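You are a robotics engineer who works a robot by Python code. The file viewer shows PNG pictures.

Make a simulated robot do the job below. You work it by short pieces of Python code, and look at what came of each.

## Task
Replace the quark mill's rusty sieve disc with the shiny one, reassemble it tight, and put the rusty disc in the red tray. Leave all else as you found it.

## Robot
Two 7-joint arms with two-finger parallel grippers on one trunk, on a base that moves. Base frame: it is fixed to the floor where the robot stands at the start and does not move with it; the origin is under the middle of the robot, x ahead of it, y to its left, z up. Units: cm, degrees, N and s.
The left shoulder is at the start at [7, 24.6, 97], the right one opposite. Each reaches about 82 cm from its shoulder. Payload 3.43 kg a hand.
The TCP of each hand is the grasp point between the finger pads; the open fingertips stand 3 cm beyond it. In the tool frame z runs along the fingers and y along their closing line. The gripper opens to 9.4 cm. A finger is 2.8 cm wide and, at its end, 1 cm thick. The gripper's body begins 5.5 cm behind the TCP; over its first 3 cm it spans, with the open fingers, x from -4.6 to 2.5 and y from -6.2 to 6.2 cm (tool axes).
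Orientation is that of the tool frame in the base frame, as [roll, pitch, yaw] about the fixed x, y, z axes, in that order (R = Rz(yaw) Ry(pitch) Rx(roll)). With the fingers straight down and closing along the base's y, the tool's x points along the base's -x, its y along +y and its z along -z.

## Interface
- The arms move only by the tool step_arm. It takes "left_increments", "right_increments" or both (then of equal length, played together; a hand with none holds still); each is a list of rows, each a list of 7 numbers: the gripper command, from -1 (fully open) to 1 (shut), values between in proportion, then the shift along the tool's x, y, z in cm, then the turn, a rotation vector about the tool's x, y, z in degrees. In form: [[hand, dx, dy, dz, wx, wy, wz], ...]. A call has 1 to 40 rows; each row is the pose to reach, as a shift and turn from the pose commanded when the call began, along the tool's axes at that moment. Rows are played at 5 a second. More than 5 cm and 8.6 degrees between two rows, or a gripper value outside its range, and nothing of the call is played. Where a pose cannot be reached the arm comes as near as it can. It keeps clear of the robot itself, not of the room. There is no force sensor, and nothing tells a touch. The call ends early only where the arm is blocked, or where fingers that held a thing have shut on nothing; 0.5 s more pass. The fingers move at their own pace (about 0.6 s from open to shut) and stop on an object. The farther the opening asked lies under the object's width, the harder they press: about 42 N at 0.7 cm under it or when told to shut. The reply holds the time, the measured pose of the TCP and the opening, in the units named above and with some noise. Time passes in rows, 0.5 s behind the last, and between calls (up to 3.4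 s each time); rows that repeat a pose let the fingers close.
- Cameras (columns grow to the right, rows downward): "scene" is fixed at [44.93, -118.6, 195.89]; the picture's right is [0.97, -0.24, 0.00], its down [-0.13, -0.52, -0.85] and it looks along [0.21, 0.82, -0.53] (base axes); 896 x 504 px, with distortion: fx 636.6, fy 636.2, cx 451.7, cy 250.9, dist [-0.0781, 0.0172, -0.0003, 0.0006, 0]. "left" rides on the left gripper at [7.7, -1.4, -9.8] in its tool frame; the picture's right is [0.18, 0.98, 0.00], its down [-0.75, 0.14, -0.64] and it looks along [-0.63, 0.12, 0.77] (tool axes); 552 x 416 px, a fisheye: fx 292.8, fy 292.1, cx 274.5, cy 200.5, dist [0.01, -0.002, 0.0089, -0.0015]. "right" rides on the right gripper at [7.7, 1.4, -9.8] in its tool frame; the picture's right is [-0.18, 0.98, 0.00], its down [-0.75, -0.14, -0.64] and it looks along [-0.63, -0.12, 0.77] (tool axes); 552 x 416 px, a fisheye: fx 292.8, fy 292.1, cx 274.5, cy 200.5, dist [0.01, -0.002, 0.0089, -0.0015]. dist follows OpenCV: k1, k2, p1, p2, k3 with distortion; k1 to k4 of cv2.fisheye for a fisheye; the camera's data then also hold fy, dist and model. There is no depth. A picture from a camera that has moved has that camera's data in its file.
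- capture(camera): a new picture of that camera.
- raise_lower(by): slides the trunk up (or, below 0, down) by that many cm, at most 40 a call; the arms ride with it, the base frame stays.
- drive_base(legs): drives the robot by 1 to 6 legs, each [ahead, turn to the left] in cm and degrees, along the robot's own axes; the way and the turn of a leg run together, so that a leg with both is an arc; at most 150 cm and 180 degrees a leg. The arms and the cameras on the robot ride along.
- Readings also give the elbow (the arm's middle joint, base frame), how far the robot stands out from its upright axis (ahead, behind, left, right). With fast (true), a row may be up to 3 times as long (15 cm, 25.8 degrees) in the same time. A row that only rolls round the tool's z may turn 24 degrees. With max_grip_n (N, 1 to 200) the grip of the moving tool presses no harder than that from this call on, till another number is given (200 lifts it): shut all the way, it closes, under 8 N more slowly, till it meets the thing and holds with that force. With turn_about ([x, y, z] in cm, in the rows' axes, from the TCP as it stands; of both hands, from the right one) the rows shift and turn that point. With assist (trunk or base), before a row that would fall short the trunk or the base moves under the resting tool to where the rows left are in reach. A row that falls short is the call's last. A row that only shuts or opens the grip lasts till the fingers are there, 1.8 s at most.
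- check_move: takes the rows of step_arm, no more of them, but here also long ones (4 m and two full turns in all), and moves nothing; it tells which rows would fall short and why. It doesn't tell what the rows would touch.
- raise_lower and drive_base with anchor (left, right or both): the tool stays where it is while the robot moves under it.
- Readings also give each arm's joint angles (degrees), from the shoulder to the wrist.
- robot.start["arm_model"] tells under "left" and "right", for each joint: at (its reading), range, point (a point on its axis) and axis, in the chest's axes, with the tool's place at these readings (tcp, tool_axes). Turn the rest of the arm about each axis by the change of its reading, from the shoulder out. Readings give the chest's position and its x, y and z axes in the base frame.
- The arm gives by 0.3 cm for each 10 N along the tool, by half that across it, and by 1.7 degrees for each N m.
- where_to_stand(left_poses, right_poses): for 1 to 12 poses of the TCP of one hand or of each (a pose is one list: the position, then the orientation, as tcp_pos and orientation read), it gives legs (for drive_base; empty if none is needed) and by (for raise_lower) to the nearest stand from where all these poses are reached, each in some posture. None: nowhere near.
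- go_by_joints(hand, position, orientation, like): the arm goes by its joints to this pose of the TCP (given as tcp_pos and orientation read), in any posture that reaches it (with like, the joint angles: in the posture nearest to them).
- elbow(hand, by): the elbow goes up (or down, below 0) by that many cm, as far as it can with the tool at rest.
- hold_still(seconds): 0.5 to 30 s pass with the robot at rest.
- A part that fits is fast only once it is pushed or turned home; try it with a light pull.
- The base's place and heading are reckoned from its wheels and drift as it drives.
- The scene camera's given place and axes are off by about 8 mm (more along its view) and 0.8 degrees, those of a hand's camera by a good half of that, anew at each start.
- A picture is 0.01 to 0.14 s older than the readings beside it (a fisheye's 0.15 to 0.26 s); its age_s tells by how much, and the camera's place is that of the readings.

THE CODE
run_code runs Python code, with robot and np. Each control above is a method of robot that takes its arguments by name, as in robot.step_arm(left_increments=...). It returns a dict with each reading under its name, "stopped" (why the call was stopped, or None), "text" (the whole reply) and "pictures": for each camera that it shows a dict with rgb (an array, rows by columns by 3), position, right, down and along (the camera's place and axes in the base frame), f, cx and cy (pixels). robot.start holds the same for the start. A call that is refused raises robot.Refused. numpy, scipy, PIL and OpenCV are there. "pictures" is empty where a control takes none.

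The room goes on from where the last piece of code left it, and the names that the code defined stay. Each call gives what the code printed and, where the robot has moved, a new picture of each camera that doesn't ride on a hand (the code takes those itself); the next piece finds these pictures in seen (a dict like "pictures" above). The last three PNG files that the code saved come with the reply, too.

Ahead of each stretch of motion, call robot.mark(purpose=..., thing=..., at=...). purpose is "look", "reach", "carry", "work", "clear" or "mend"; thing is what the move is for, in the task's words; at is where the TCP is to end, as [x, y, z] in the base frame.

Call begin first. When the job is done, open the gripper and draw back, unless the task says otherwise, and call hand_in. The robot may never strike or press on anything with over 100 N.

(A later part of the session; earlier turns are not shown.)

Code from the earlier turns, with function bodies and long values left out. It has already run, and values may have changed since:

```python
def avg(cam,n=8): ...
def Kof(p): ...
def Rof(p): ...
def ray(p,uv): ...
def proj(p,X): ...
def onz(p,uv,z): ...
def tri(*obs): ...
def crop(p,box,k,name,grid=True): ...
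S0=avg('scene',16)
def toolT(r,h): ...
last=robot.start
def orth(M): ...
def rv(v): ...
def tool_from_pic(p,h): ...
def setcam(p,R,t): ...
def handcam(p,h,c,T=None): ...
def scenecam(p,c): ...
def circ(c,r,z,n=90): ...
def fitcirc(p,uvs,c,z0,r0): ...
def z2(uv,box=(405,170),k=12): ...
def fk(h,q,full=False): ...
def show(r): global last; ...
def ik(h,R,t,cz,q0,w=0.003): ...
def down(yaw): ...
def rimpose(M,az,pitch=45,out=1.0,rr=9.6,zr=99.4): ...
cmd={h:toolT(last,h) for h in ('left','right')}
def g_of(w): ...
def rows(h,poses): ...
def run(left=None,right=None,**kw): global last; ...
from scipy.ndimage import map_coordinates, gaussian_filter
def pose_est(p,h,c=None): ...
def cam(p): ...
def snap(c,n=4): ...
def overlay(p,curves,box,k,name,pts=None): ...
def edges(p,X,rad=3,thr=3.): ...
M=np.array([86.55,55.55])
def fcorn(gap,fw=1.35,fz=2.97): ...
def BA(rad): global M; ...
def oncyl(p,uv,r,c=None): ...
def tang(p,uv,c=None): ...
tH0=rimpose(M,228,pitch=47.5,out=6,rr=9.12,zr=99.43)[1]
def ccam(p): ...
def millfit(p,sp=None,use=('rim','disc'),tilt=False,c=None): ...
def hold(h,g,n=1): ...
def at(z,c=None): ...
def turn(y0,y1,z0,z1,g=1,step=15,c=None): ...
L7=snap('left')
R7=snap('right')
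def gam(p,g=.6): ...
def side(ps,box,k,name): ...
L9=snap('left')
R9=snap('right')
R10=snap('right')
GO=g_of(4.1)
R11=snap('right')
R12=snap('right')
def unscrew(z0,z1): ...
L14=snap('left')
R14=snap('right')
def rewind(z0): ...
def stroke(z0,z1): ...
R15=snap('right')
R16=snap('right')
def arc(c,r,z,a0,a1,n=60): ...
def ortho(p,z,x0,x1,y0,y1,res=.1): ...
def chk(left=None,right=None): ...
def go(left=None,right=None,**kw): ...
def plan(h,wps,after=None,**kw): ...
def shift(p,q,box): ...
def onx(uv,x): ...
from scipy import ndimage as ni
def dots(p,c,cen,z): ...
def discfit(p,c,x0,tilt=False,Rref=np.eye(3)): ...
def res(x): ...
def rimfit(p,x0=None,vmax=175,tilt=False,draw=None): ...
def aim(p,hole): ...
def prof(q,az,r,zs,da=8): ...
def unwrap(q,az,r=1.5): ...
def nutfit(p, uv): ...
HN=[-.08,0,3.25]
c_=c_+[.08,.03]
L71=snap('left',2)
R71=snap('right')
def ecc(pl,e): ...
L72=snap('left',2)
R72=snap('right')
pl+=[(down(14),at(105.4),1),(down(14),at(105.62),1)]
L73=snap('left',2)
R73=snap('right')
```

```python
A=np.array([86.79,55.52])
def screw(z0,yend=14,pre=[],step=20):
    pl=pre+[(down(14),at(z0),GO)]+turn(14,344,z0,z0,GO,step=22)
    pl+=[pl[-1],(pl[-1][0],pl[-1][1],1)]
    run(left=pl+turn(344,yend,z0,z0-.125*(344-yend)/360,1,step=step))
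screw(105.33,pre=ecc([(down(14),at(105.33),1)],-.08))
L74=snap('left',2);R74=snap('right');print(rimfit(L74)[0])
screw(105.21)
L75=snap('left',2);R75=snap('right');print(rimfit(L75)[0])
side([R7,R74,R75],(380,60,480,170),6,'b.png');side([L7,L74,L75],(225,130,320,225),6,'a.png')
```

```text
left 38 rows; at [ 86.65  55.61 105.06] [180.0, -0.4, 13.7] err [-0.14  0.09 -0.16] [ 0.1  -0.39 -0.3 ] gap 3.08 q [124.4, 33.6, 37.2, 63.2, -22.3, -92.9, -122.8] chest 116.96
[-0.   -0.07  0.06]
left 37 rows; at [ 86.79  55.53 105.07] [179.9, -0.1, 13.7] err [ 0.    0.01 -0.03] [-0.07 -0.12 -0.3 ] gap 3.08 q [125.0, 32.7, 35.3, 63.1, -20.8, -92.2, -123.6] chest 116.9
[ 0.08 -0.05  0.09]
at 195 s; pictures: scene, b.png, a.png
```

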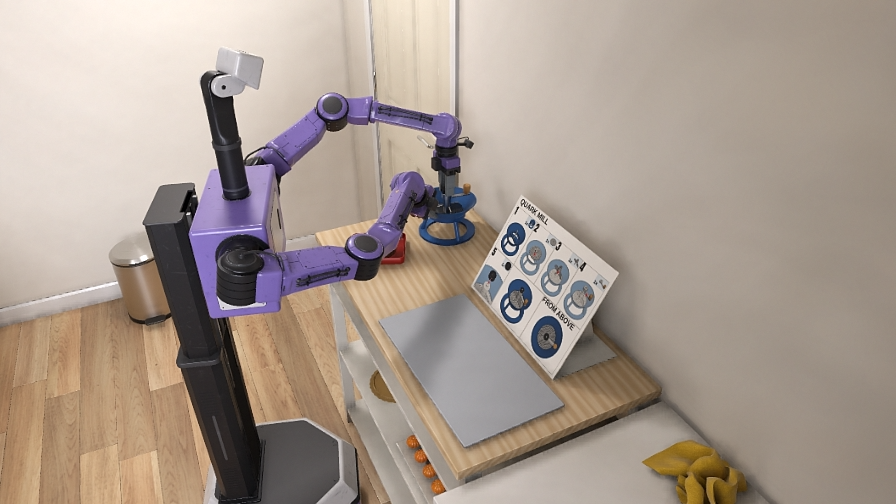

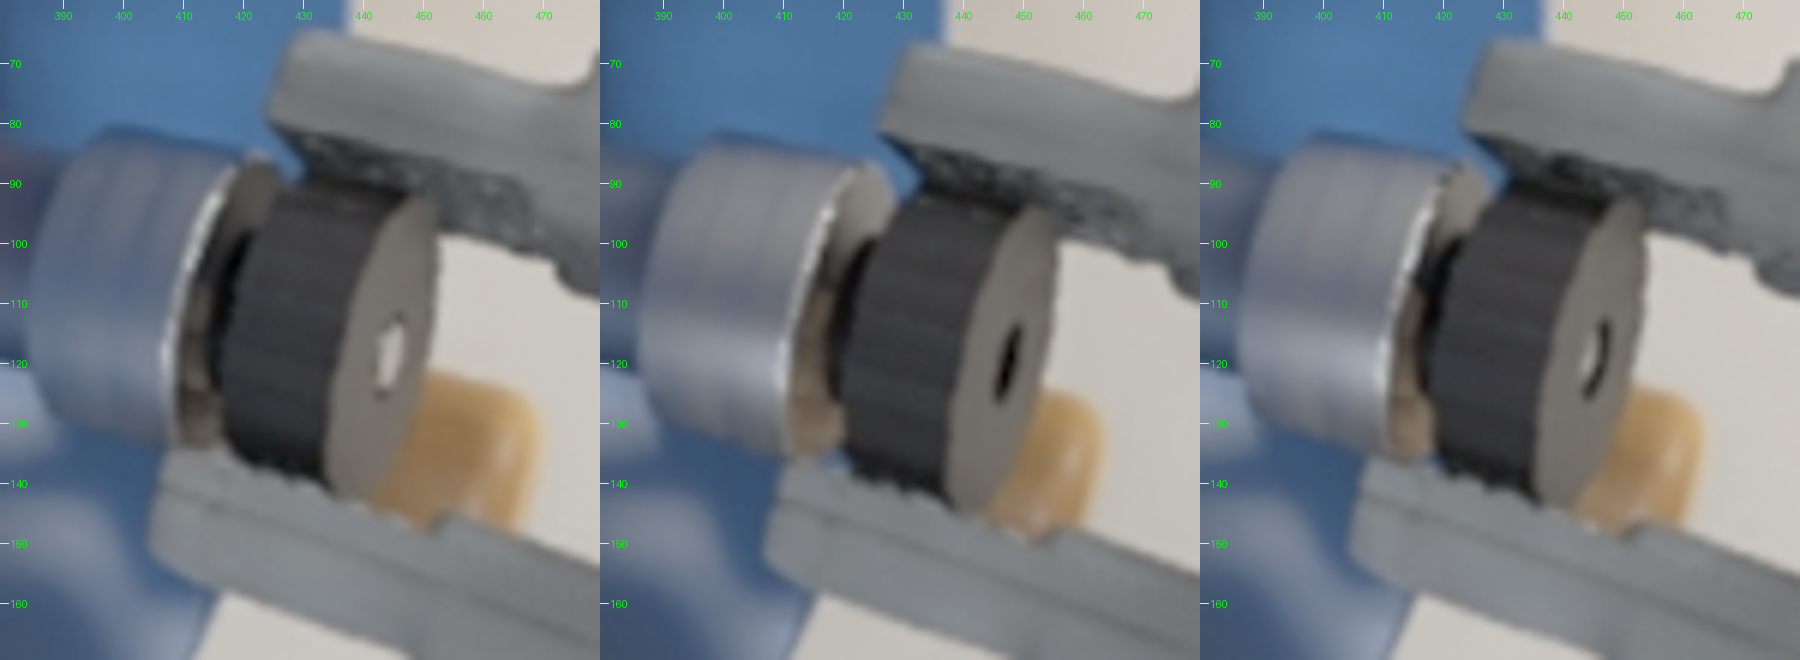

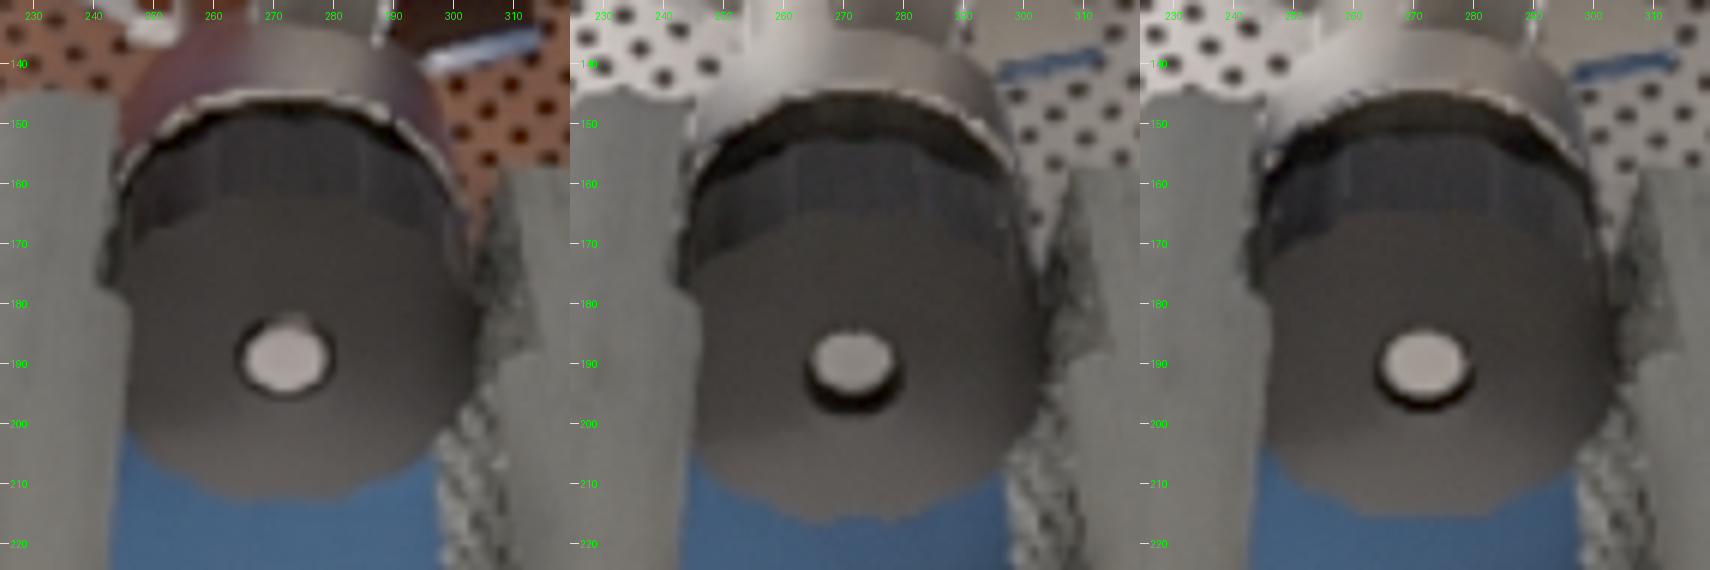

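```python
def nuth(p):
    g=ni.gaussian_filter(p['rgb'].astype(float).mean(2),.6);o=[]
    def edge(v,u0,u1):
        u=np.arange(u0,u1,.05);pr=np.gradient(map_coordinates(g,[np.full(len(u),v),u],order=3));return u[pr.argmax()]
    d=shift(R7,p,(415,10,445,50))*0+shift(R7,p,(262,5,290,40))
    return round(float(np.mean([edge(v+d[1],431,449) for v in range(108,121)])-np.mean([edge(v,428,445) for v in range(40,56)])),2),d
for P in (R7,R9,R10,R11,R12,R15,R72,R73,R74,R75): print(nuth(P))
A=np.array([86.73,55.5])
screw(105.12,step=18)
L76=snap('left',2);R76=snap('right');print(rimfit(L76)[0],nuth(R76),last['right_orientation'])
side([R7,R75,R76],(380,60,480,170),6,'b.png');side([L7,L75,L76],(225,130,320,225),6,'a.png')
```

```text
(2.7, array([0., 0.]))
(3.89, array([ 0.1 , -0.13]))
(3.73, array([ 0.15, -0.14]))
(4.13, array([ 0.17, -0.21]))
(6.46, array([ 0.06, -0.24]))
(8.77, array([ 0.01, -0.17]))
(8.88, array([0.09, 1.08]))
(6.44, array([0.1 , 1.04]))
(7.62, array([0.21, 0.94]))
(7.96, array([0.13, 0.89]))
left 39 rows; at [ 86.67  55.72 104.91] [179.8, -0.1, 13.8] err [-0.06  0.22 -0.1 ] [-0.17 -0.15 -0.2 ] gap 3.08 q [124.9, 33.0, 35.5, 63.3, -21.0, -92.0, -123.5] chest 116.79
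[ 0.02 -0.05  0.1 ] (3.19, array([0.2 , 0.85])) [138.2, -0.3, 137.7]
at 204 s; pictures: scene, b.png, a.png
```

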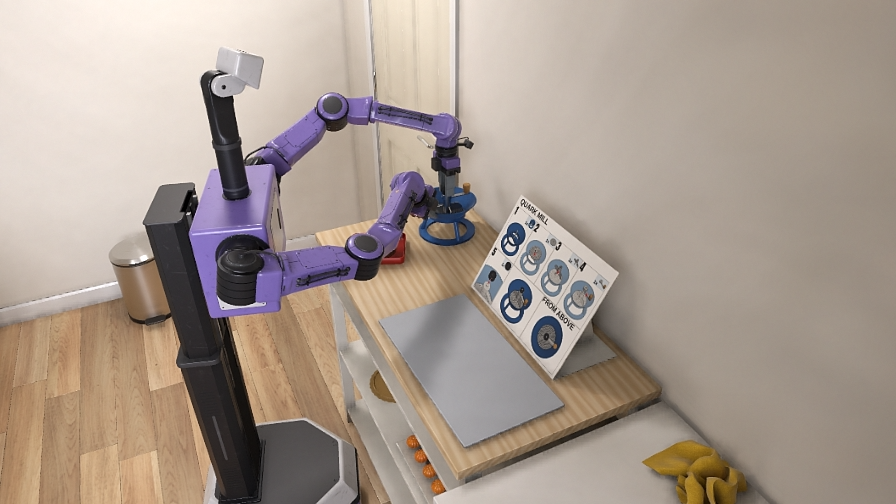

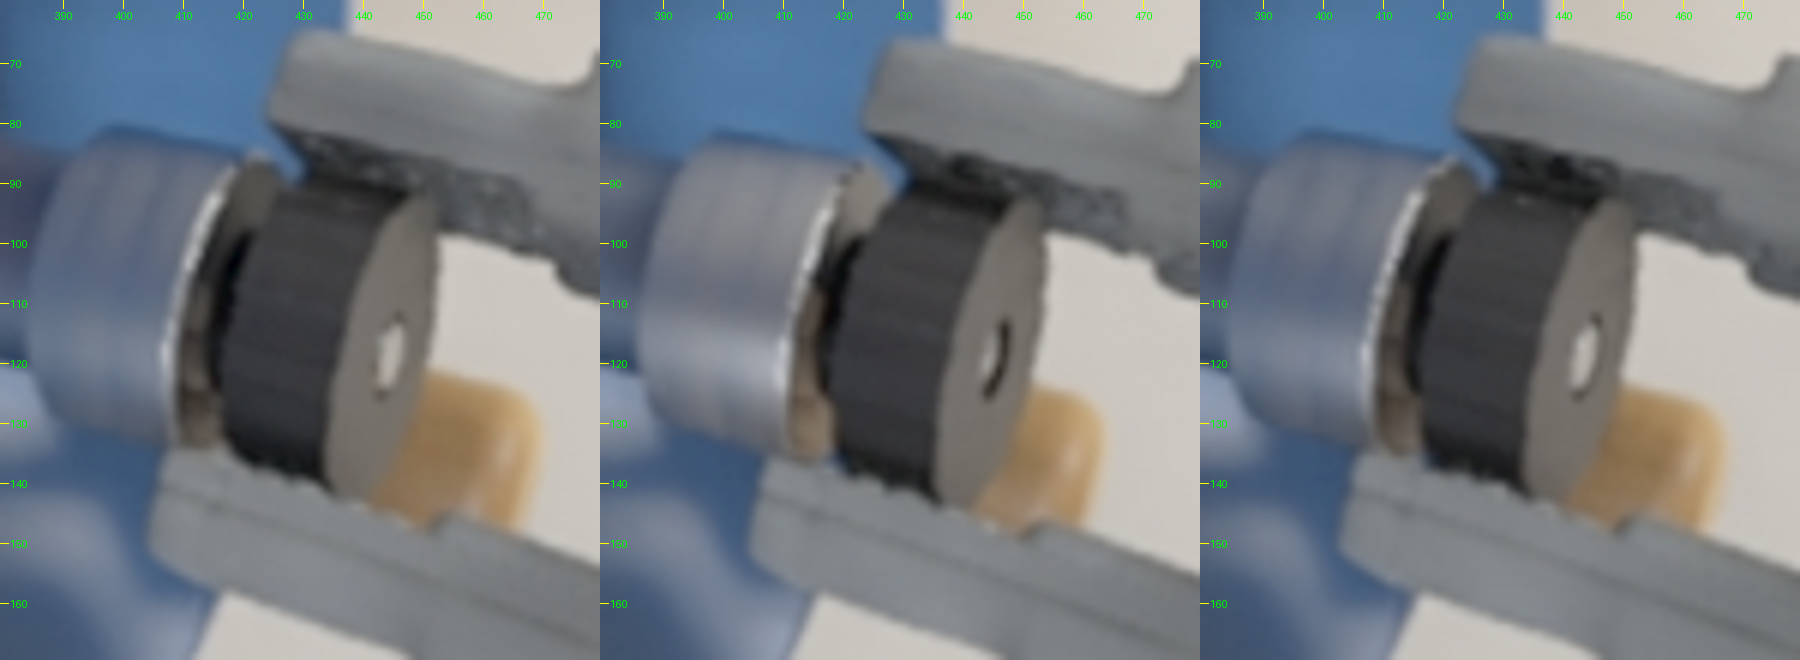

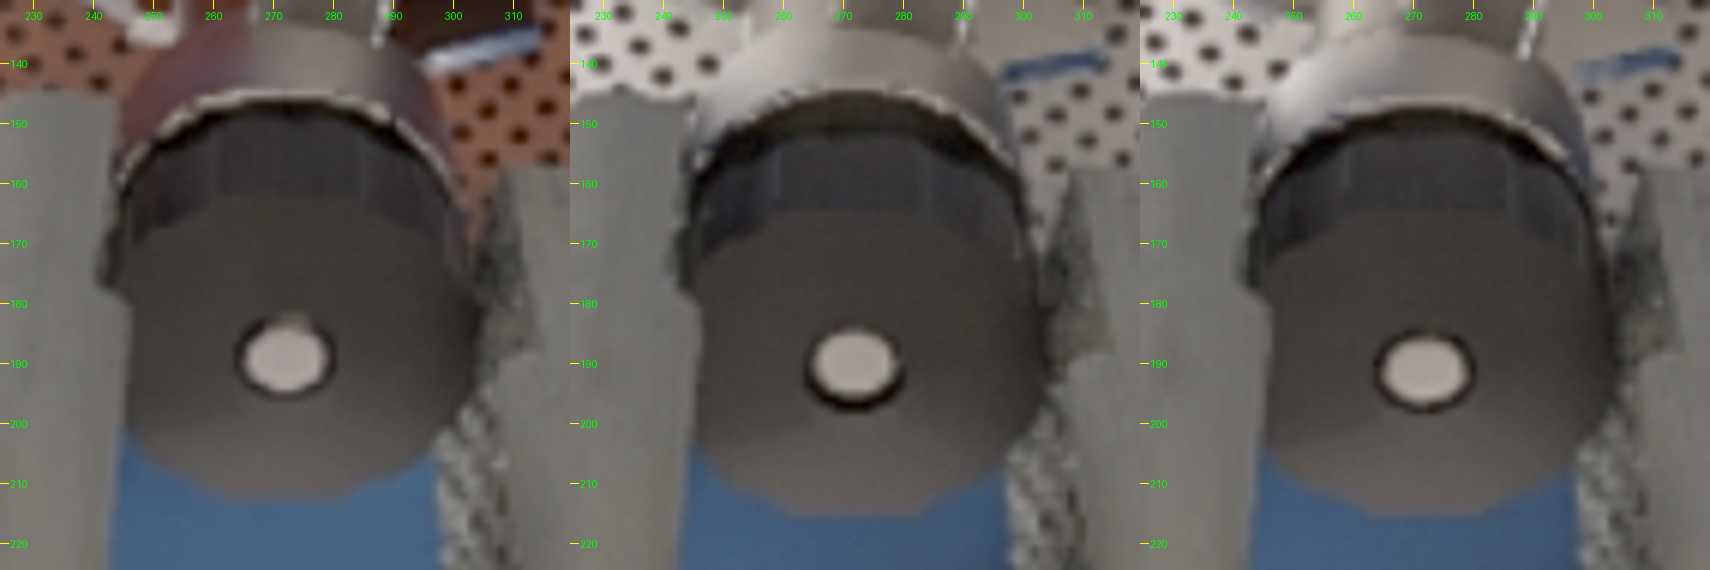

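```python
z0=105.03
pl=[(down(14),at(z0),GO)]+turn(14,194,z0,z0,GO,step=22);pl+=[pl[-1],(pl[-1][0],pl[-1][1],1)]
run(left=pl+turn(194,134,z0,z0-.02,1,step=12))
def lag(y): return (last['left_orientation'][2]-y+180)%360-180
yy=134;PS=[snap('left',2)];print('lag',lag(yy))
while lag(yy)<0.35 and yy>30 and not last['stopped']:
    run(left=turn(yy,yy-25,z0-.125*(194-yy)/360,z0-.125*(219-yy)/360,1,step=9));yy-=25;PS.append(snap('left',2));print(yy,'lag',lag(yy),last['right_orientation'],last['right_tcp_pos'])
R77=snap('right');print(nuth(R77))
side([R7,R77],(380,60,480,170),6,'b.png');side(PS[-4:],(235,135,310,225),6,'a.png')
```

```text
left 19 rows; at [ 86.64  55.79 104.88] [180.0, 0.1, 133.8] err [-0.09  0.29 -0.13] [-0.07 -0.07 -0.2 ] gap 3.08 q [131.3, 19.1, 10.2, 63.3, 1.9, -82.5, -18.5] chest 116.75
lag -0.19999999999998863
left 4 rows; at [ 86.66  55.81 104.87] [179.9, -0.1, 109.0] err [-0.07  0.31 -0.13] [ 0.13 -0.06 -0.  ] gap 3.08 q [130.5, 22.3, 15.2, 63.2, -3.3, -84.1, -40.0] chest 116.74
109 lag 0.0 [138.2, -0.2, 137.7] [79.94, 48.12, 100.32]
left 4 rows; at [ 86.69  55.81 104.86] [180.0, 0.0, 84.2] err [-0.04  0.31 -0.13] [ 0.  -0.   0.2] gap 3.08 q [129.3, 25.2, 20.3, 63.0, -8.2, -85.9, -61.7] chest 116.75
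84 lag 0.19999999999998863 [138.2, -0.2, 137.7] [79.94, 48.12, 100.32]
left 4 rows; at [ 86.77  55.59 104.72] [180.0, -0.1, 59.3] err [ 0.04  0.09 -0.26] [ 0.09 -0.05  0.3 ] gap 3.08 q [127.9, 28.0, 25.4, 62.9, -12.8, -87.9, -83.5] chest 116.75
59 lag 0.30000000000001137 [138.2, -0.2, 137.7] [79.94, 48.12, 100.32]
left 4 rows; at [ 86.65  55.65 104.9 ] [-180.0, 0.0, 34.7] err [-0.08  0.15 -0.07] [0.  0.  0.7] gap 2.99 q [126.0, 31.3, 32.0, 63.2, -18.2, -90.7, -104.5] chest 116.75
34 lag 0.6999999999999886 [138.1, -0.1, 137.7] [79.94, 48.12, 100.32]
(4.53, array([0.11, 0.84]))
at 214 s; pictures: scene, b.png, a.png
```

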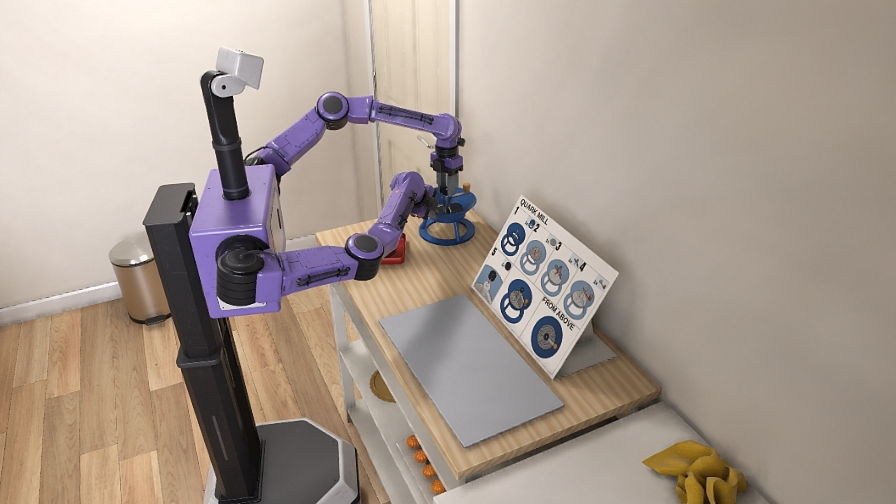

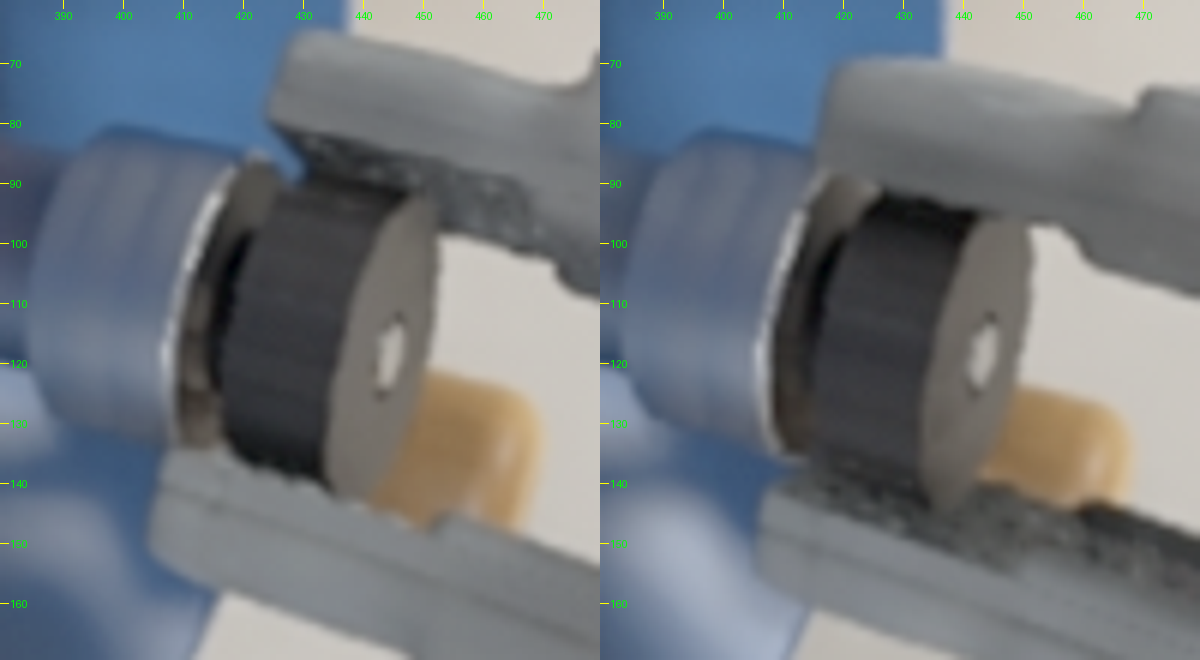

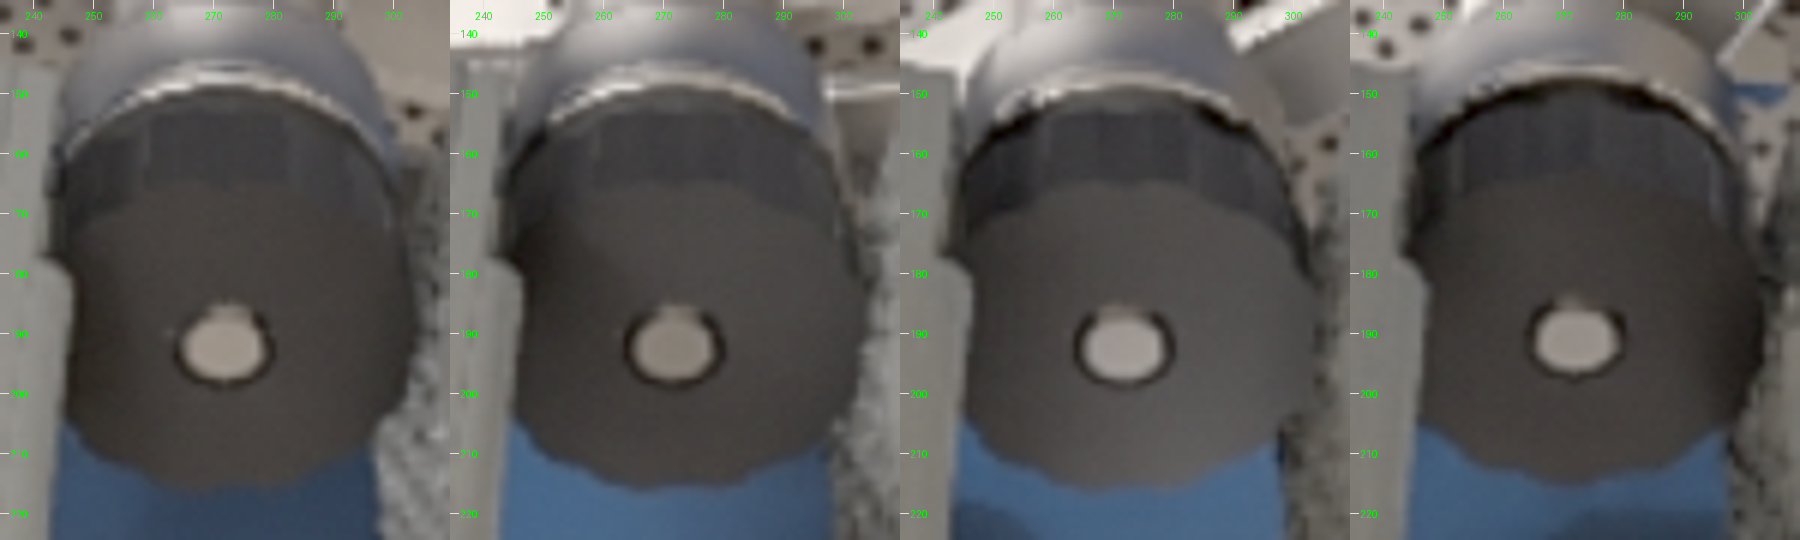

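```python
zc=cmd['left'][1][2]
run(left=turn(34,24,zc,zc,1,step=5));L78=snap('left');R78=snap('right');print('lag',lag(24))
def knurl(P):
    x,q,e=rimfit(P);d=q['position'][:2]-M;az=np.degrees(np.arctan2(d[1],d[0]))+180
    a=np.radians(np.arange(az-50,az+50,1.));r=np.arange(1.3,1.8,.005);im=P['rgb'].astype(float);ch=ni.gaussian_filter(im.mean(2),.5);o=[]
    for t in a:
        uv=proj(q,np.c_[M[0]+r*np.cos(t),M[1]+r*np.sin(t),np.full(len(r),103.24)]);pr=np.gradient(map_coordinates(ch,[uv[:,1],uv[:,0]],order=3));o.append(r[pr.argmax()])
    o=np.array(o);out=[]
    for n in (12,14,16,18):
        B=np.c_[np.ones(len(a)),np.cos(a),np.sin(a),np.cos(n*a),np.sin(n*a)];k=np.linalg.lstsq(B,o,rcond=None)[0]
        out.append((n,round(float(np.hypot(k[3],k[4])),3),round(float(np.degrees(np.arctan2(k[4],k[3]))/n%(360/n)),1)))
    return out
for y,P in zip((134,109,84,59,34,24),PS+[L78]): print(y,knurl(P))
side([R77,R78],(395,75,475,160),9,'b.png');side([PS[-1],L78],(235,135,310,225),8,'a.png')
```

```text
left 3 rows; at [ 86.62  55.64 104.9 ] [179.9, 0.1, 24.8] err [-0.11  0.14 -0.07] [-0.13  0.05  0.8 ] gap 3.03 q [125.4, 32.2, 33.9, 63.3, -19.8, -91.5, -113.2] chest 116.76
lag 0.8000000000000114
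134 [(12, 0.061, 13.8), (14, 0.048, 10.3), (16, 0.04, 8.0), (18, 0.032, 7.1)]
109 [(12, 0.029, 17.0), (14, 0.009, 11.8), (16, 0.016, 9.6), (18, 0.013, 4.5)]
84 [(12, 0.046, 22.2), (14, 0.023, 10.5), (16, 0.016, 5.9), (18, 0.008, 19.6)]
59 [(12, 0.036, 26.8), (14, 0.017, 8.7), (16, 0.008, 2.0), (18, 0.009, 9.5)]
34 [(12, 0.029, 14.1), (14, 0.028, 18.4), (16, 0.013, 12.8), (18, 0.033, 14.2)]
24 [(12, 0.028, 7.3), (14, 0.039, 9.9), (16, 0.005, 18.2), (18, 0.031, 3.7)]
at 215 s; pictures: scene, b.png, a.png
```

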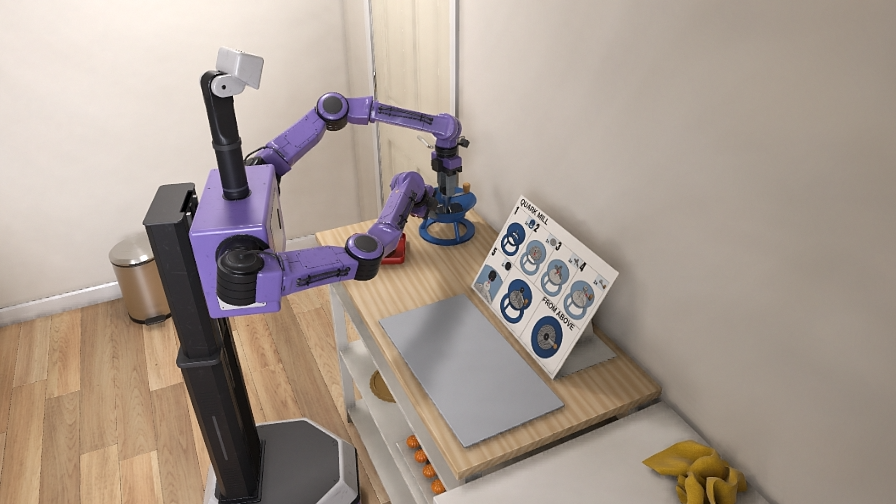

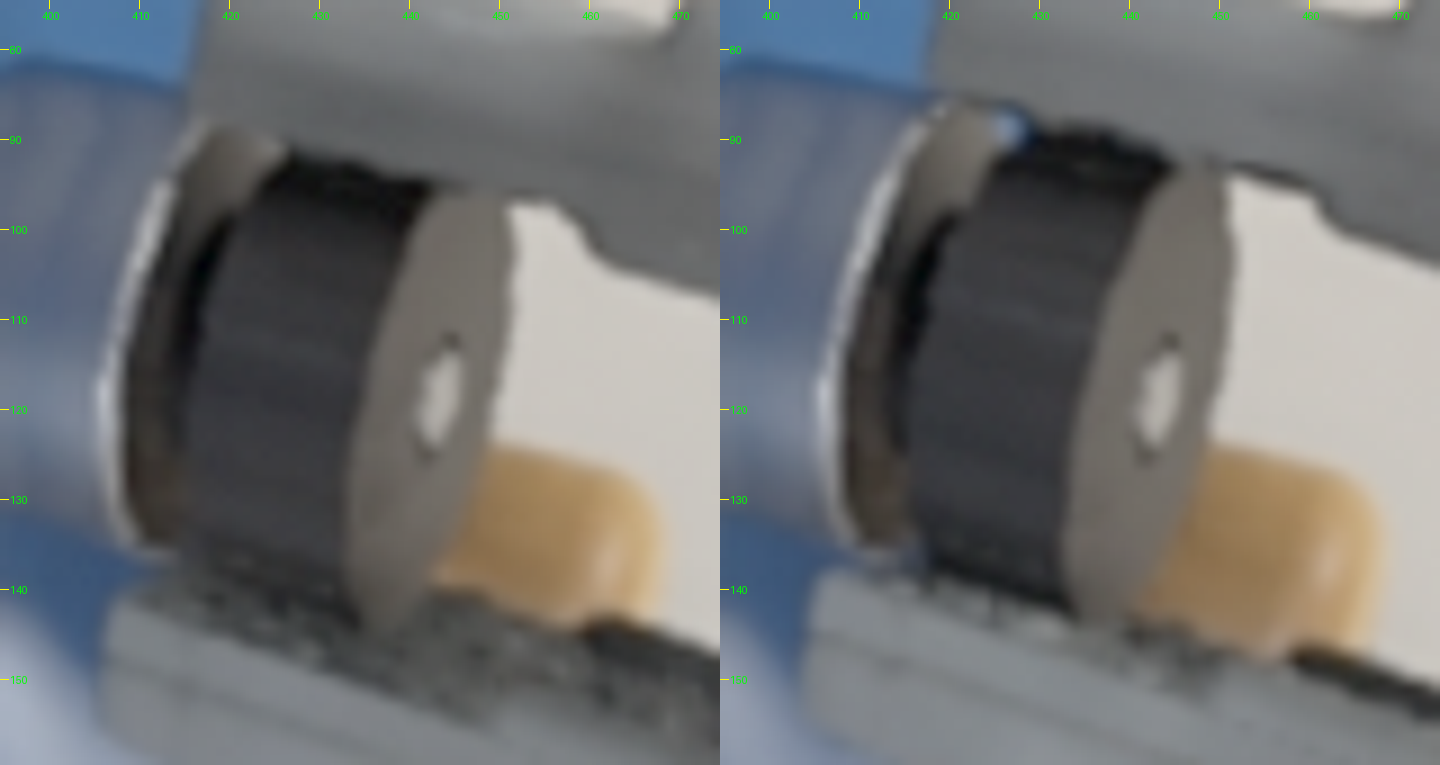

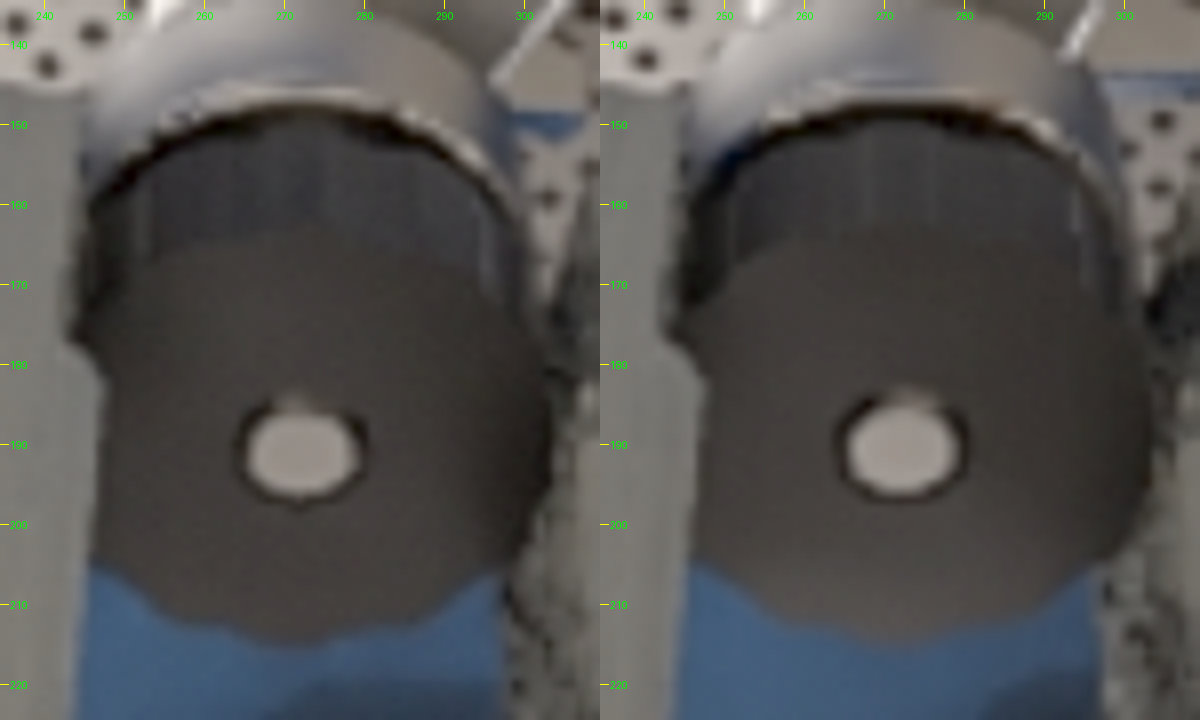

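```python
run(left=turn(24,12,zc,zc,1,step=5));L79=snap('left');R79=snap('right');print('lag',lag(12),last['right_orientation'],last['right_tcp_pos'],shift(R77,R79,(205,0,290,35)),shift(R76,R79,(205,0,290,35)))
print(knurl(L79))
side([R78,R79],(395,75,475,160),9,'b.png');side([L78,L79],(235,135,310,225),8,'a.png')
```

```text
left 4 rows; at [ 86.62  55.62 104.91] [-180.0, -0.1, 13.1] err [-0.11  0.12 -0.06] [ 0.02 -0.1   1.1 ] gap 3.0 q [124.5, 33.2, 36.3, 63.3, -21.5, -92.5, -123.7] chest 116.75
lag 1.0999999999999943 [138.3, -0.1, 137.6] [79.9, 48.15, 100.32] [0.51 0.35] [0.43 0.33]
[(12, 0.045, 7.9), (14, 0.045, 15.2), (16, 0.039, 17.6), (18, 0.025, 12.5)]
at 216 s; pictures: scene, b.png, a.png
```

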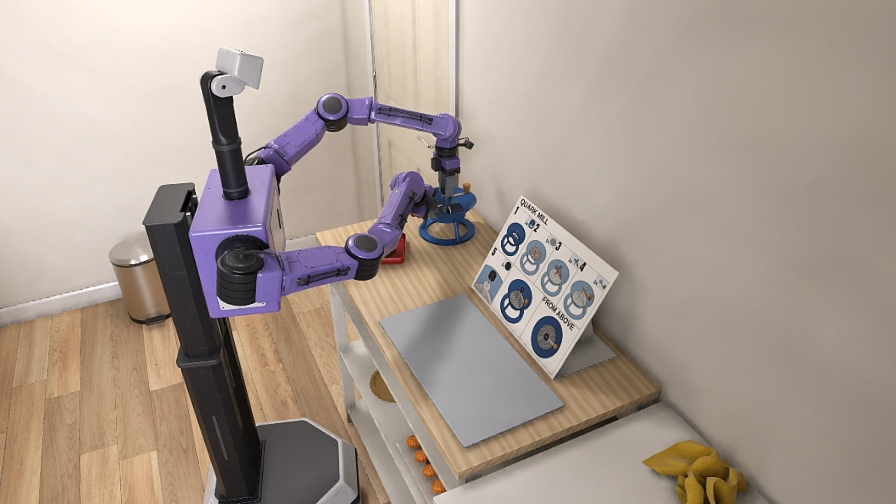

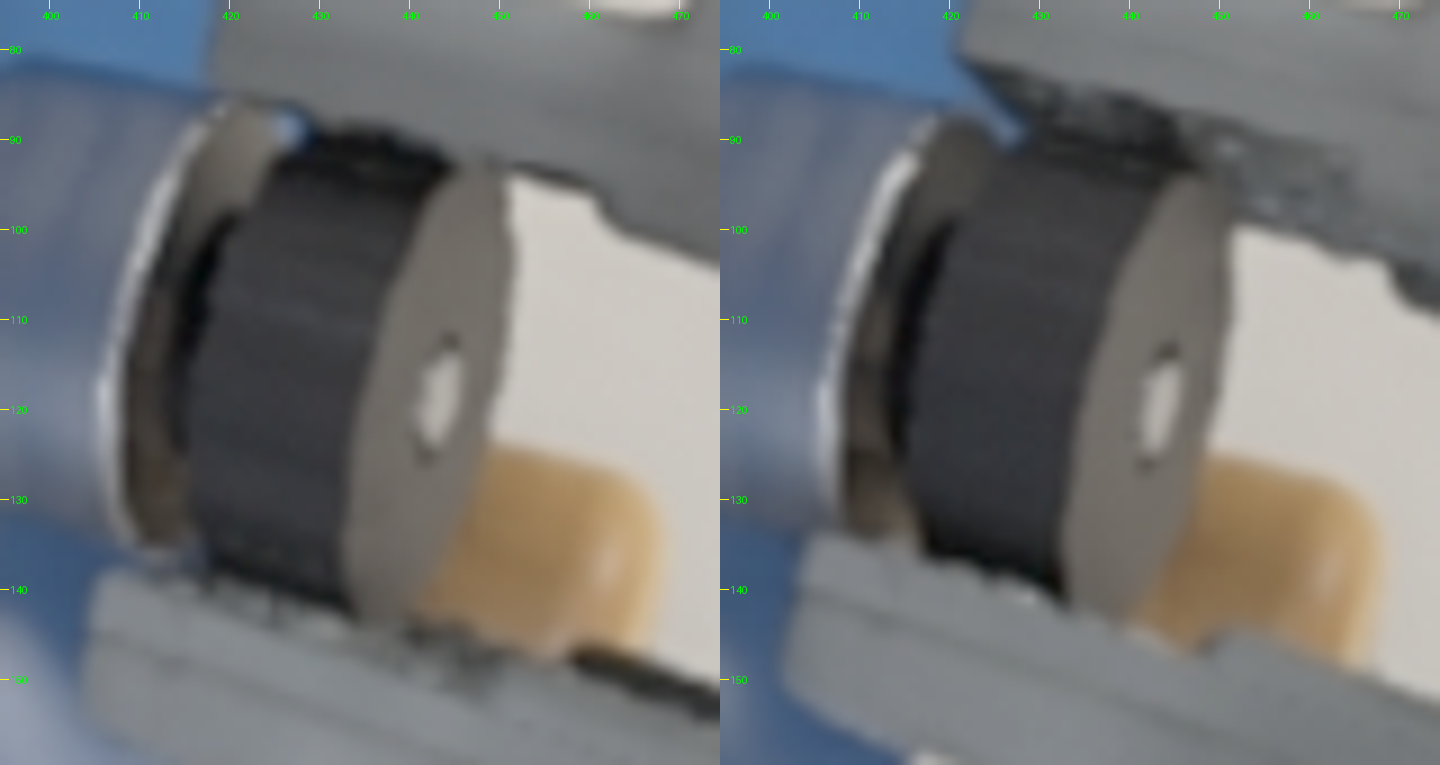

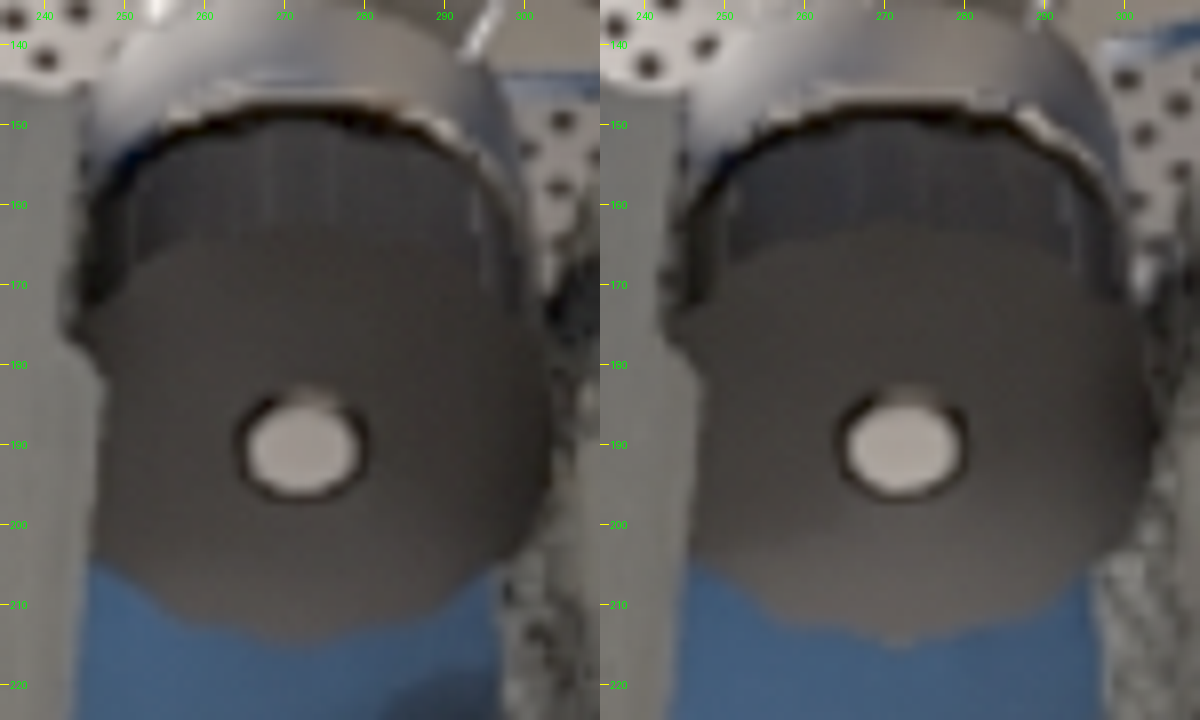

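```python
R79=snap('right',10)
for n,P in (('R9 half loose',R9),('R76',R76),('R79',R79)):
    print(n,'rim',shift(R7,P,(425,20,448,60))[0],shift(R7,P,(385,170,420,215))[0],'hole',shift(R7,P,(440,110,449,128)),'nut edge',shift(R7,P,(428,100,441,135)),'crank',shift(R7,P,(400,92,415,130)),'knob',shift(R7,P,(455,116,475,140)))
side([R7,R79,R9],(425,95,475,145),12,'a.png');side([L7,L79,L9],(255,175,290,205),16,'b.png')
```

```text
R9 half loose rim 0.24560546875 1.66064453125 hole [-0.   -0.15] nut edge [1.19 0.13] crank [1.21 0.98] knob [-1.07 -0.09]
R76 rim -0.551177978515625 -0.294586181640625 hole [-1.29  0.05] nut edge [-0.55  0.83] crank [-0.14  0.66] knob [-2.21  2.08]
R79 rim -0.49603271484375 -0.3924560546875 hole [-1.25  1.05] nut edge [-1.27  0.52] crank [-1.02  1.02] knob [-1.32  3.69]
at 216 s; pictures: a.png, b.png
```

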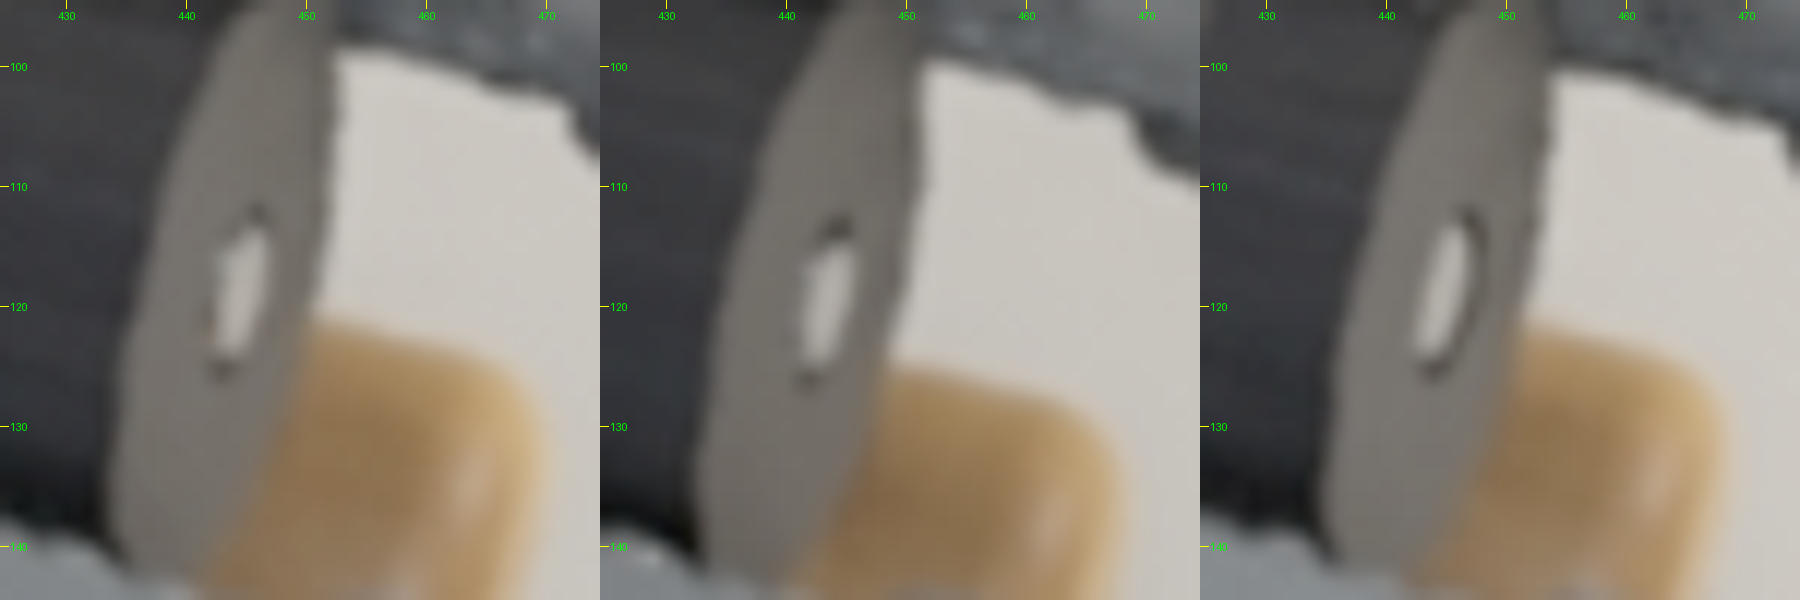

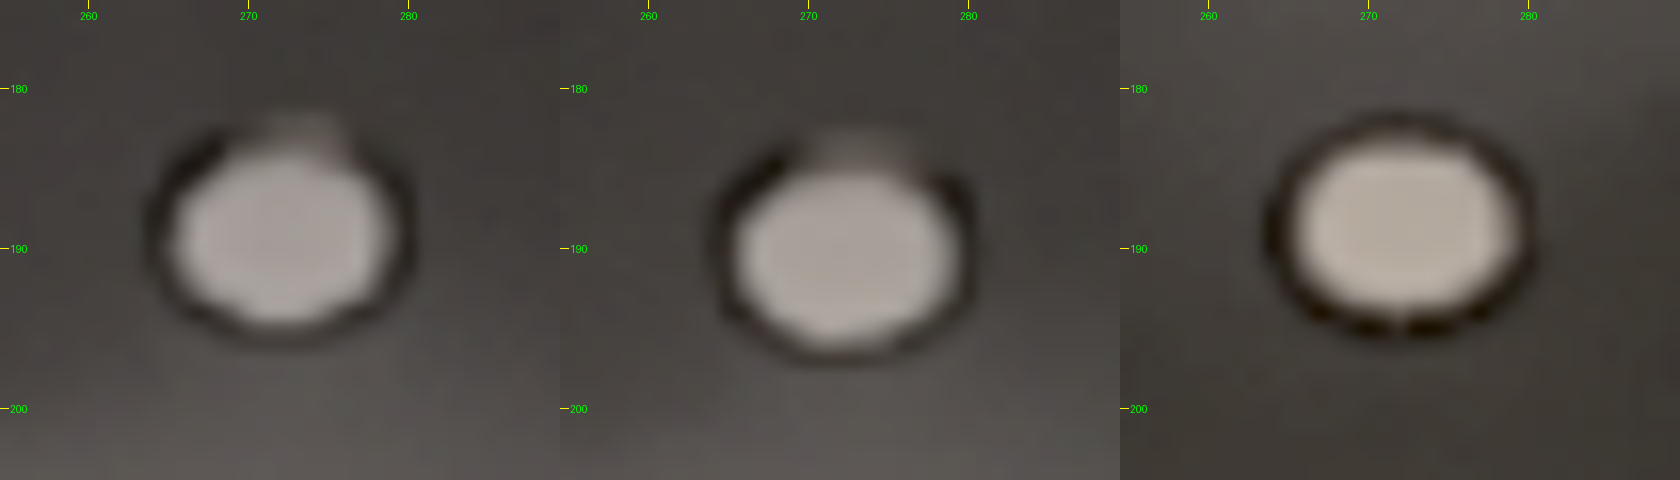

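```python
robot.mark(purpose='clear',thing='quark mill',at=[72,60,116])
run(left=hold('left',g_of(5)),right=hold('right',g_of(3.2)))
L80=snap('left');R80=snap('right')
pl=plan('left',[(at(109.5),None,None,2.2),([72,61,116],down(50),-1)])
pr=plan('right',[(tH0,None,None,2.2),([66,28,110],None,-1)])
go(pl,pr,max_grip_n=200)
L81=snap('left');R81=snap('right');S81=snap('scene',8)
print('hole',shift(R79,R80,(439,111,448,129)),'nut',shift(R79,R80,(427,100,440,135)))
side([S0,S81],(320,165,640,455),3,'a.png');crop(R81,(0,0,552,416),2,'b.png');crop(L81,(0,0,552,416),2,'c.png')
```

```text
left 1 rows; at [ 86.6   55.47 105.12] [179.9, -0.2, 12.2] err [-0.13 -0.03  0.15] [-0.06 -0.22  0.2 ] gap 5.0 q [124.5, 33.1, 36.5, 63.0, -21.4, -92.9, -124.5] chest 116.9
right 1 rows; at [ 79.77  48.2  100.43] [137.8, -0.1, 138.2] err [-0.2   0.03  0.02] [-0.16  0.27  0.2 ] gap 3.22 q [77.9, -16.7, 102.5, 54.6, 39.5, 65.3, -87.1] chest 116.9
left 11 rows; at [ 72.03  61.27 115.71] [-179.8, 0.1, 49.7] err [ 0.03  0.27 -0.29] [ 0.05  0.22 -0.3 ] gap 9.26 q [167.5, 47.9, 15.1, 96.3, -17.6, -102.3, -79.7] chest 117.03
right 11 rows; at [ 65.94  27.79 109.92] [137.5, 0.0, 138.0] err [-0.06 -0.21 -0.08] [ 0. -0.  0.] gap 9.18 q [82.4, 30.2, 108.9, 122.5, 40.5, 86.7, -75.4] chest 117.03
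hole [-0.31  1.11] nut [0.2  1.12]
at 220 s; pictures: scene, a.png, b.png, c.png
```

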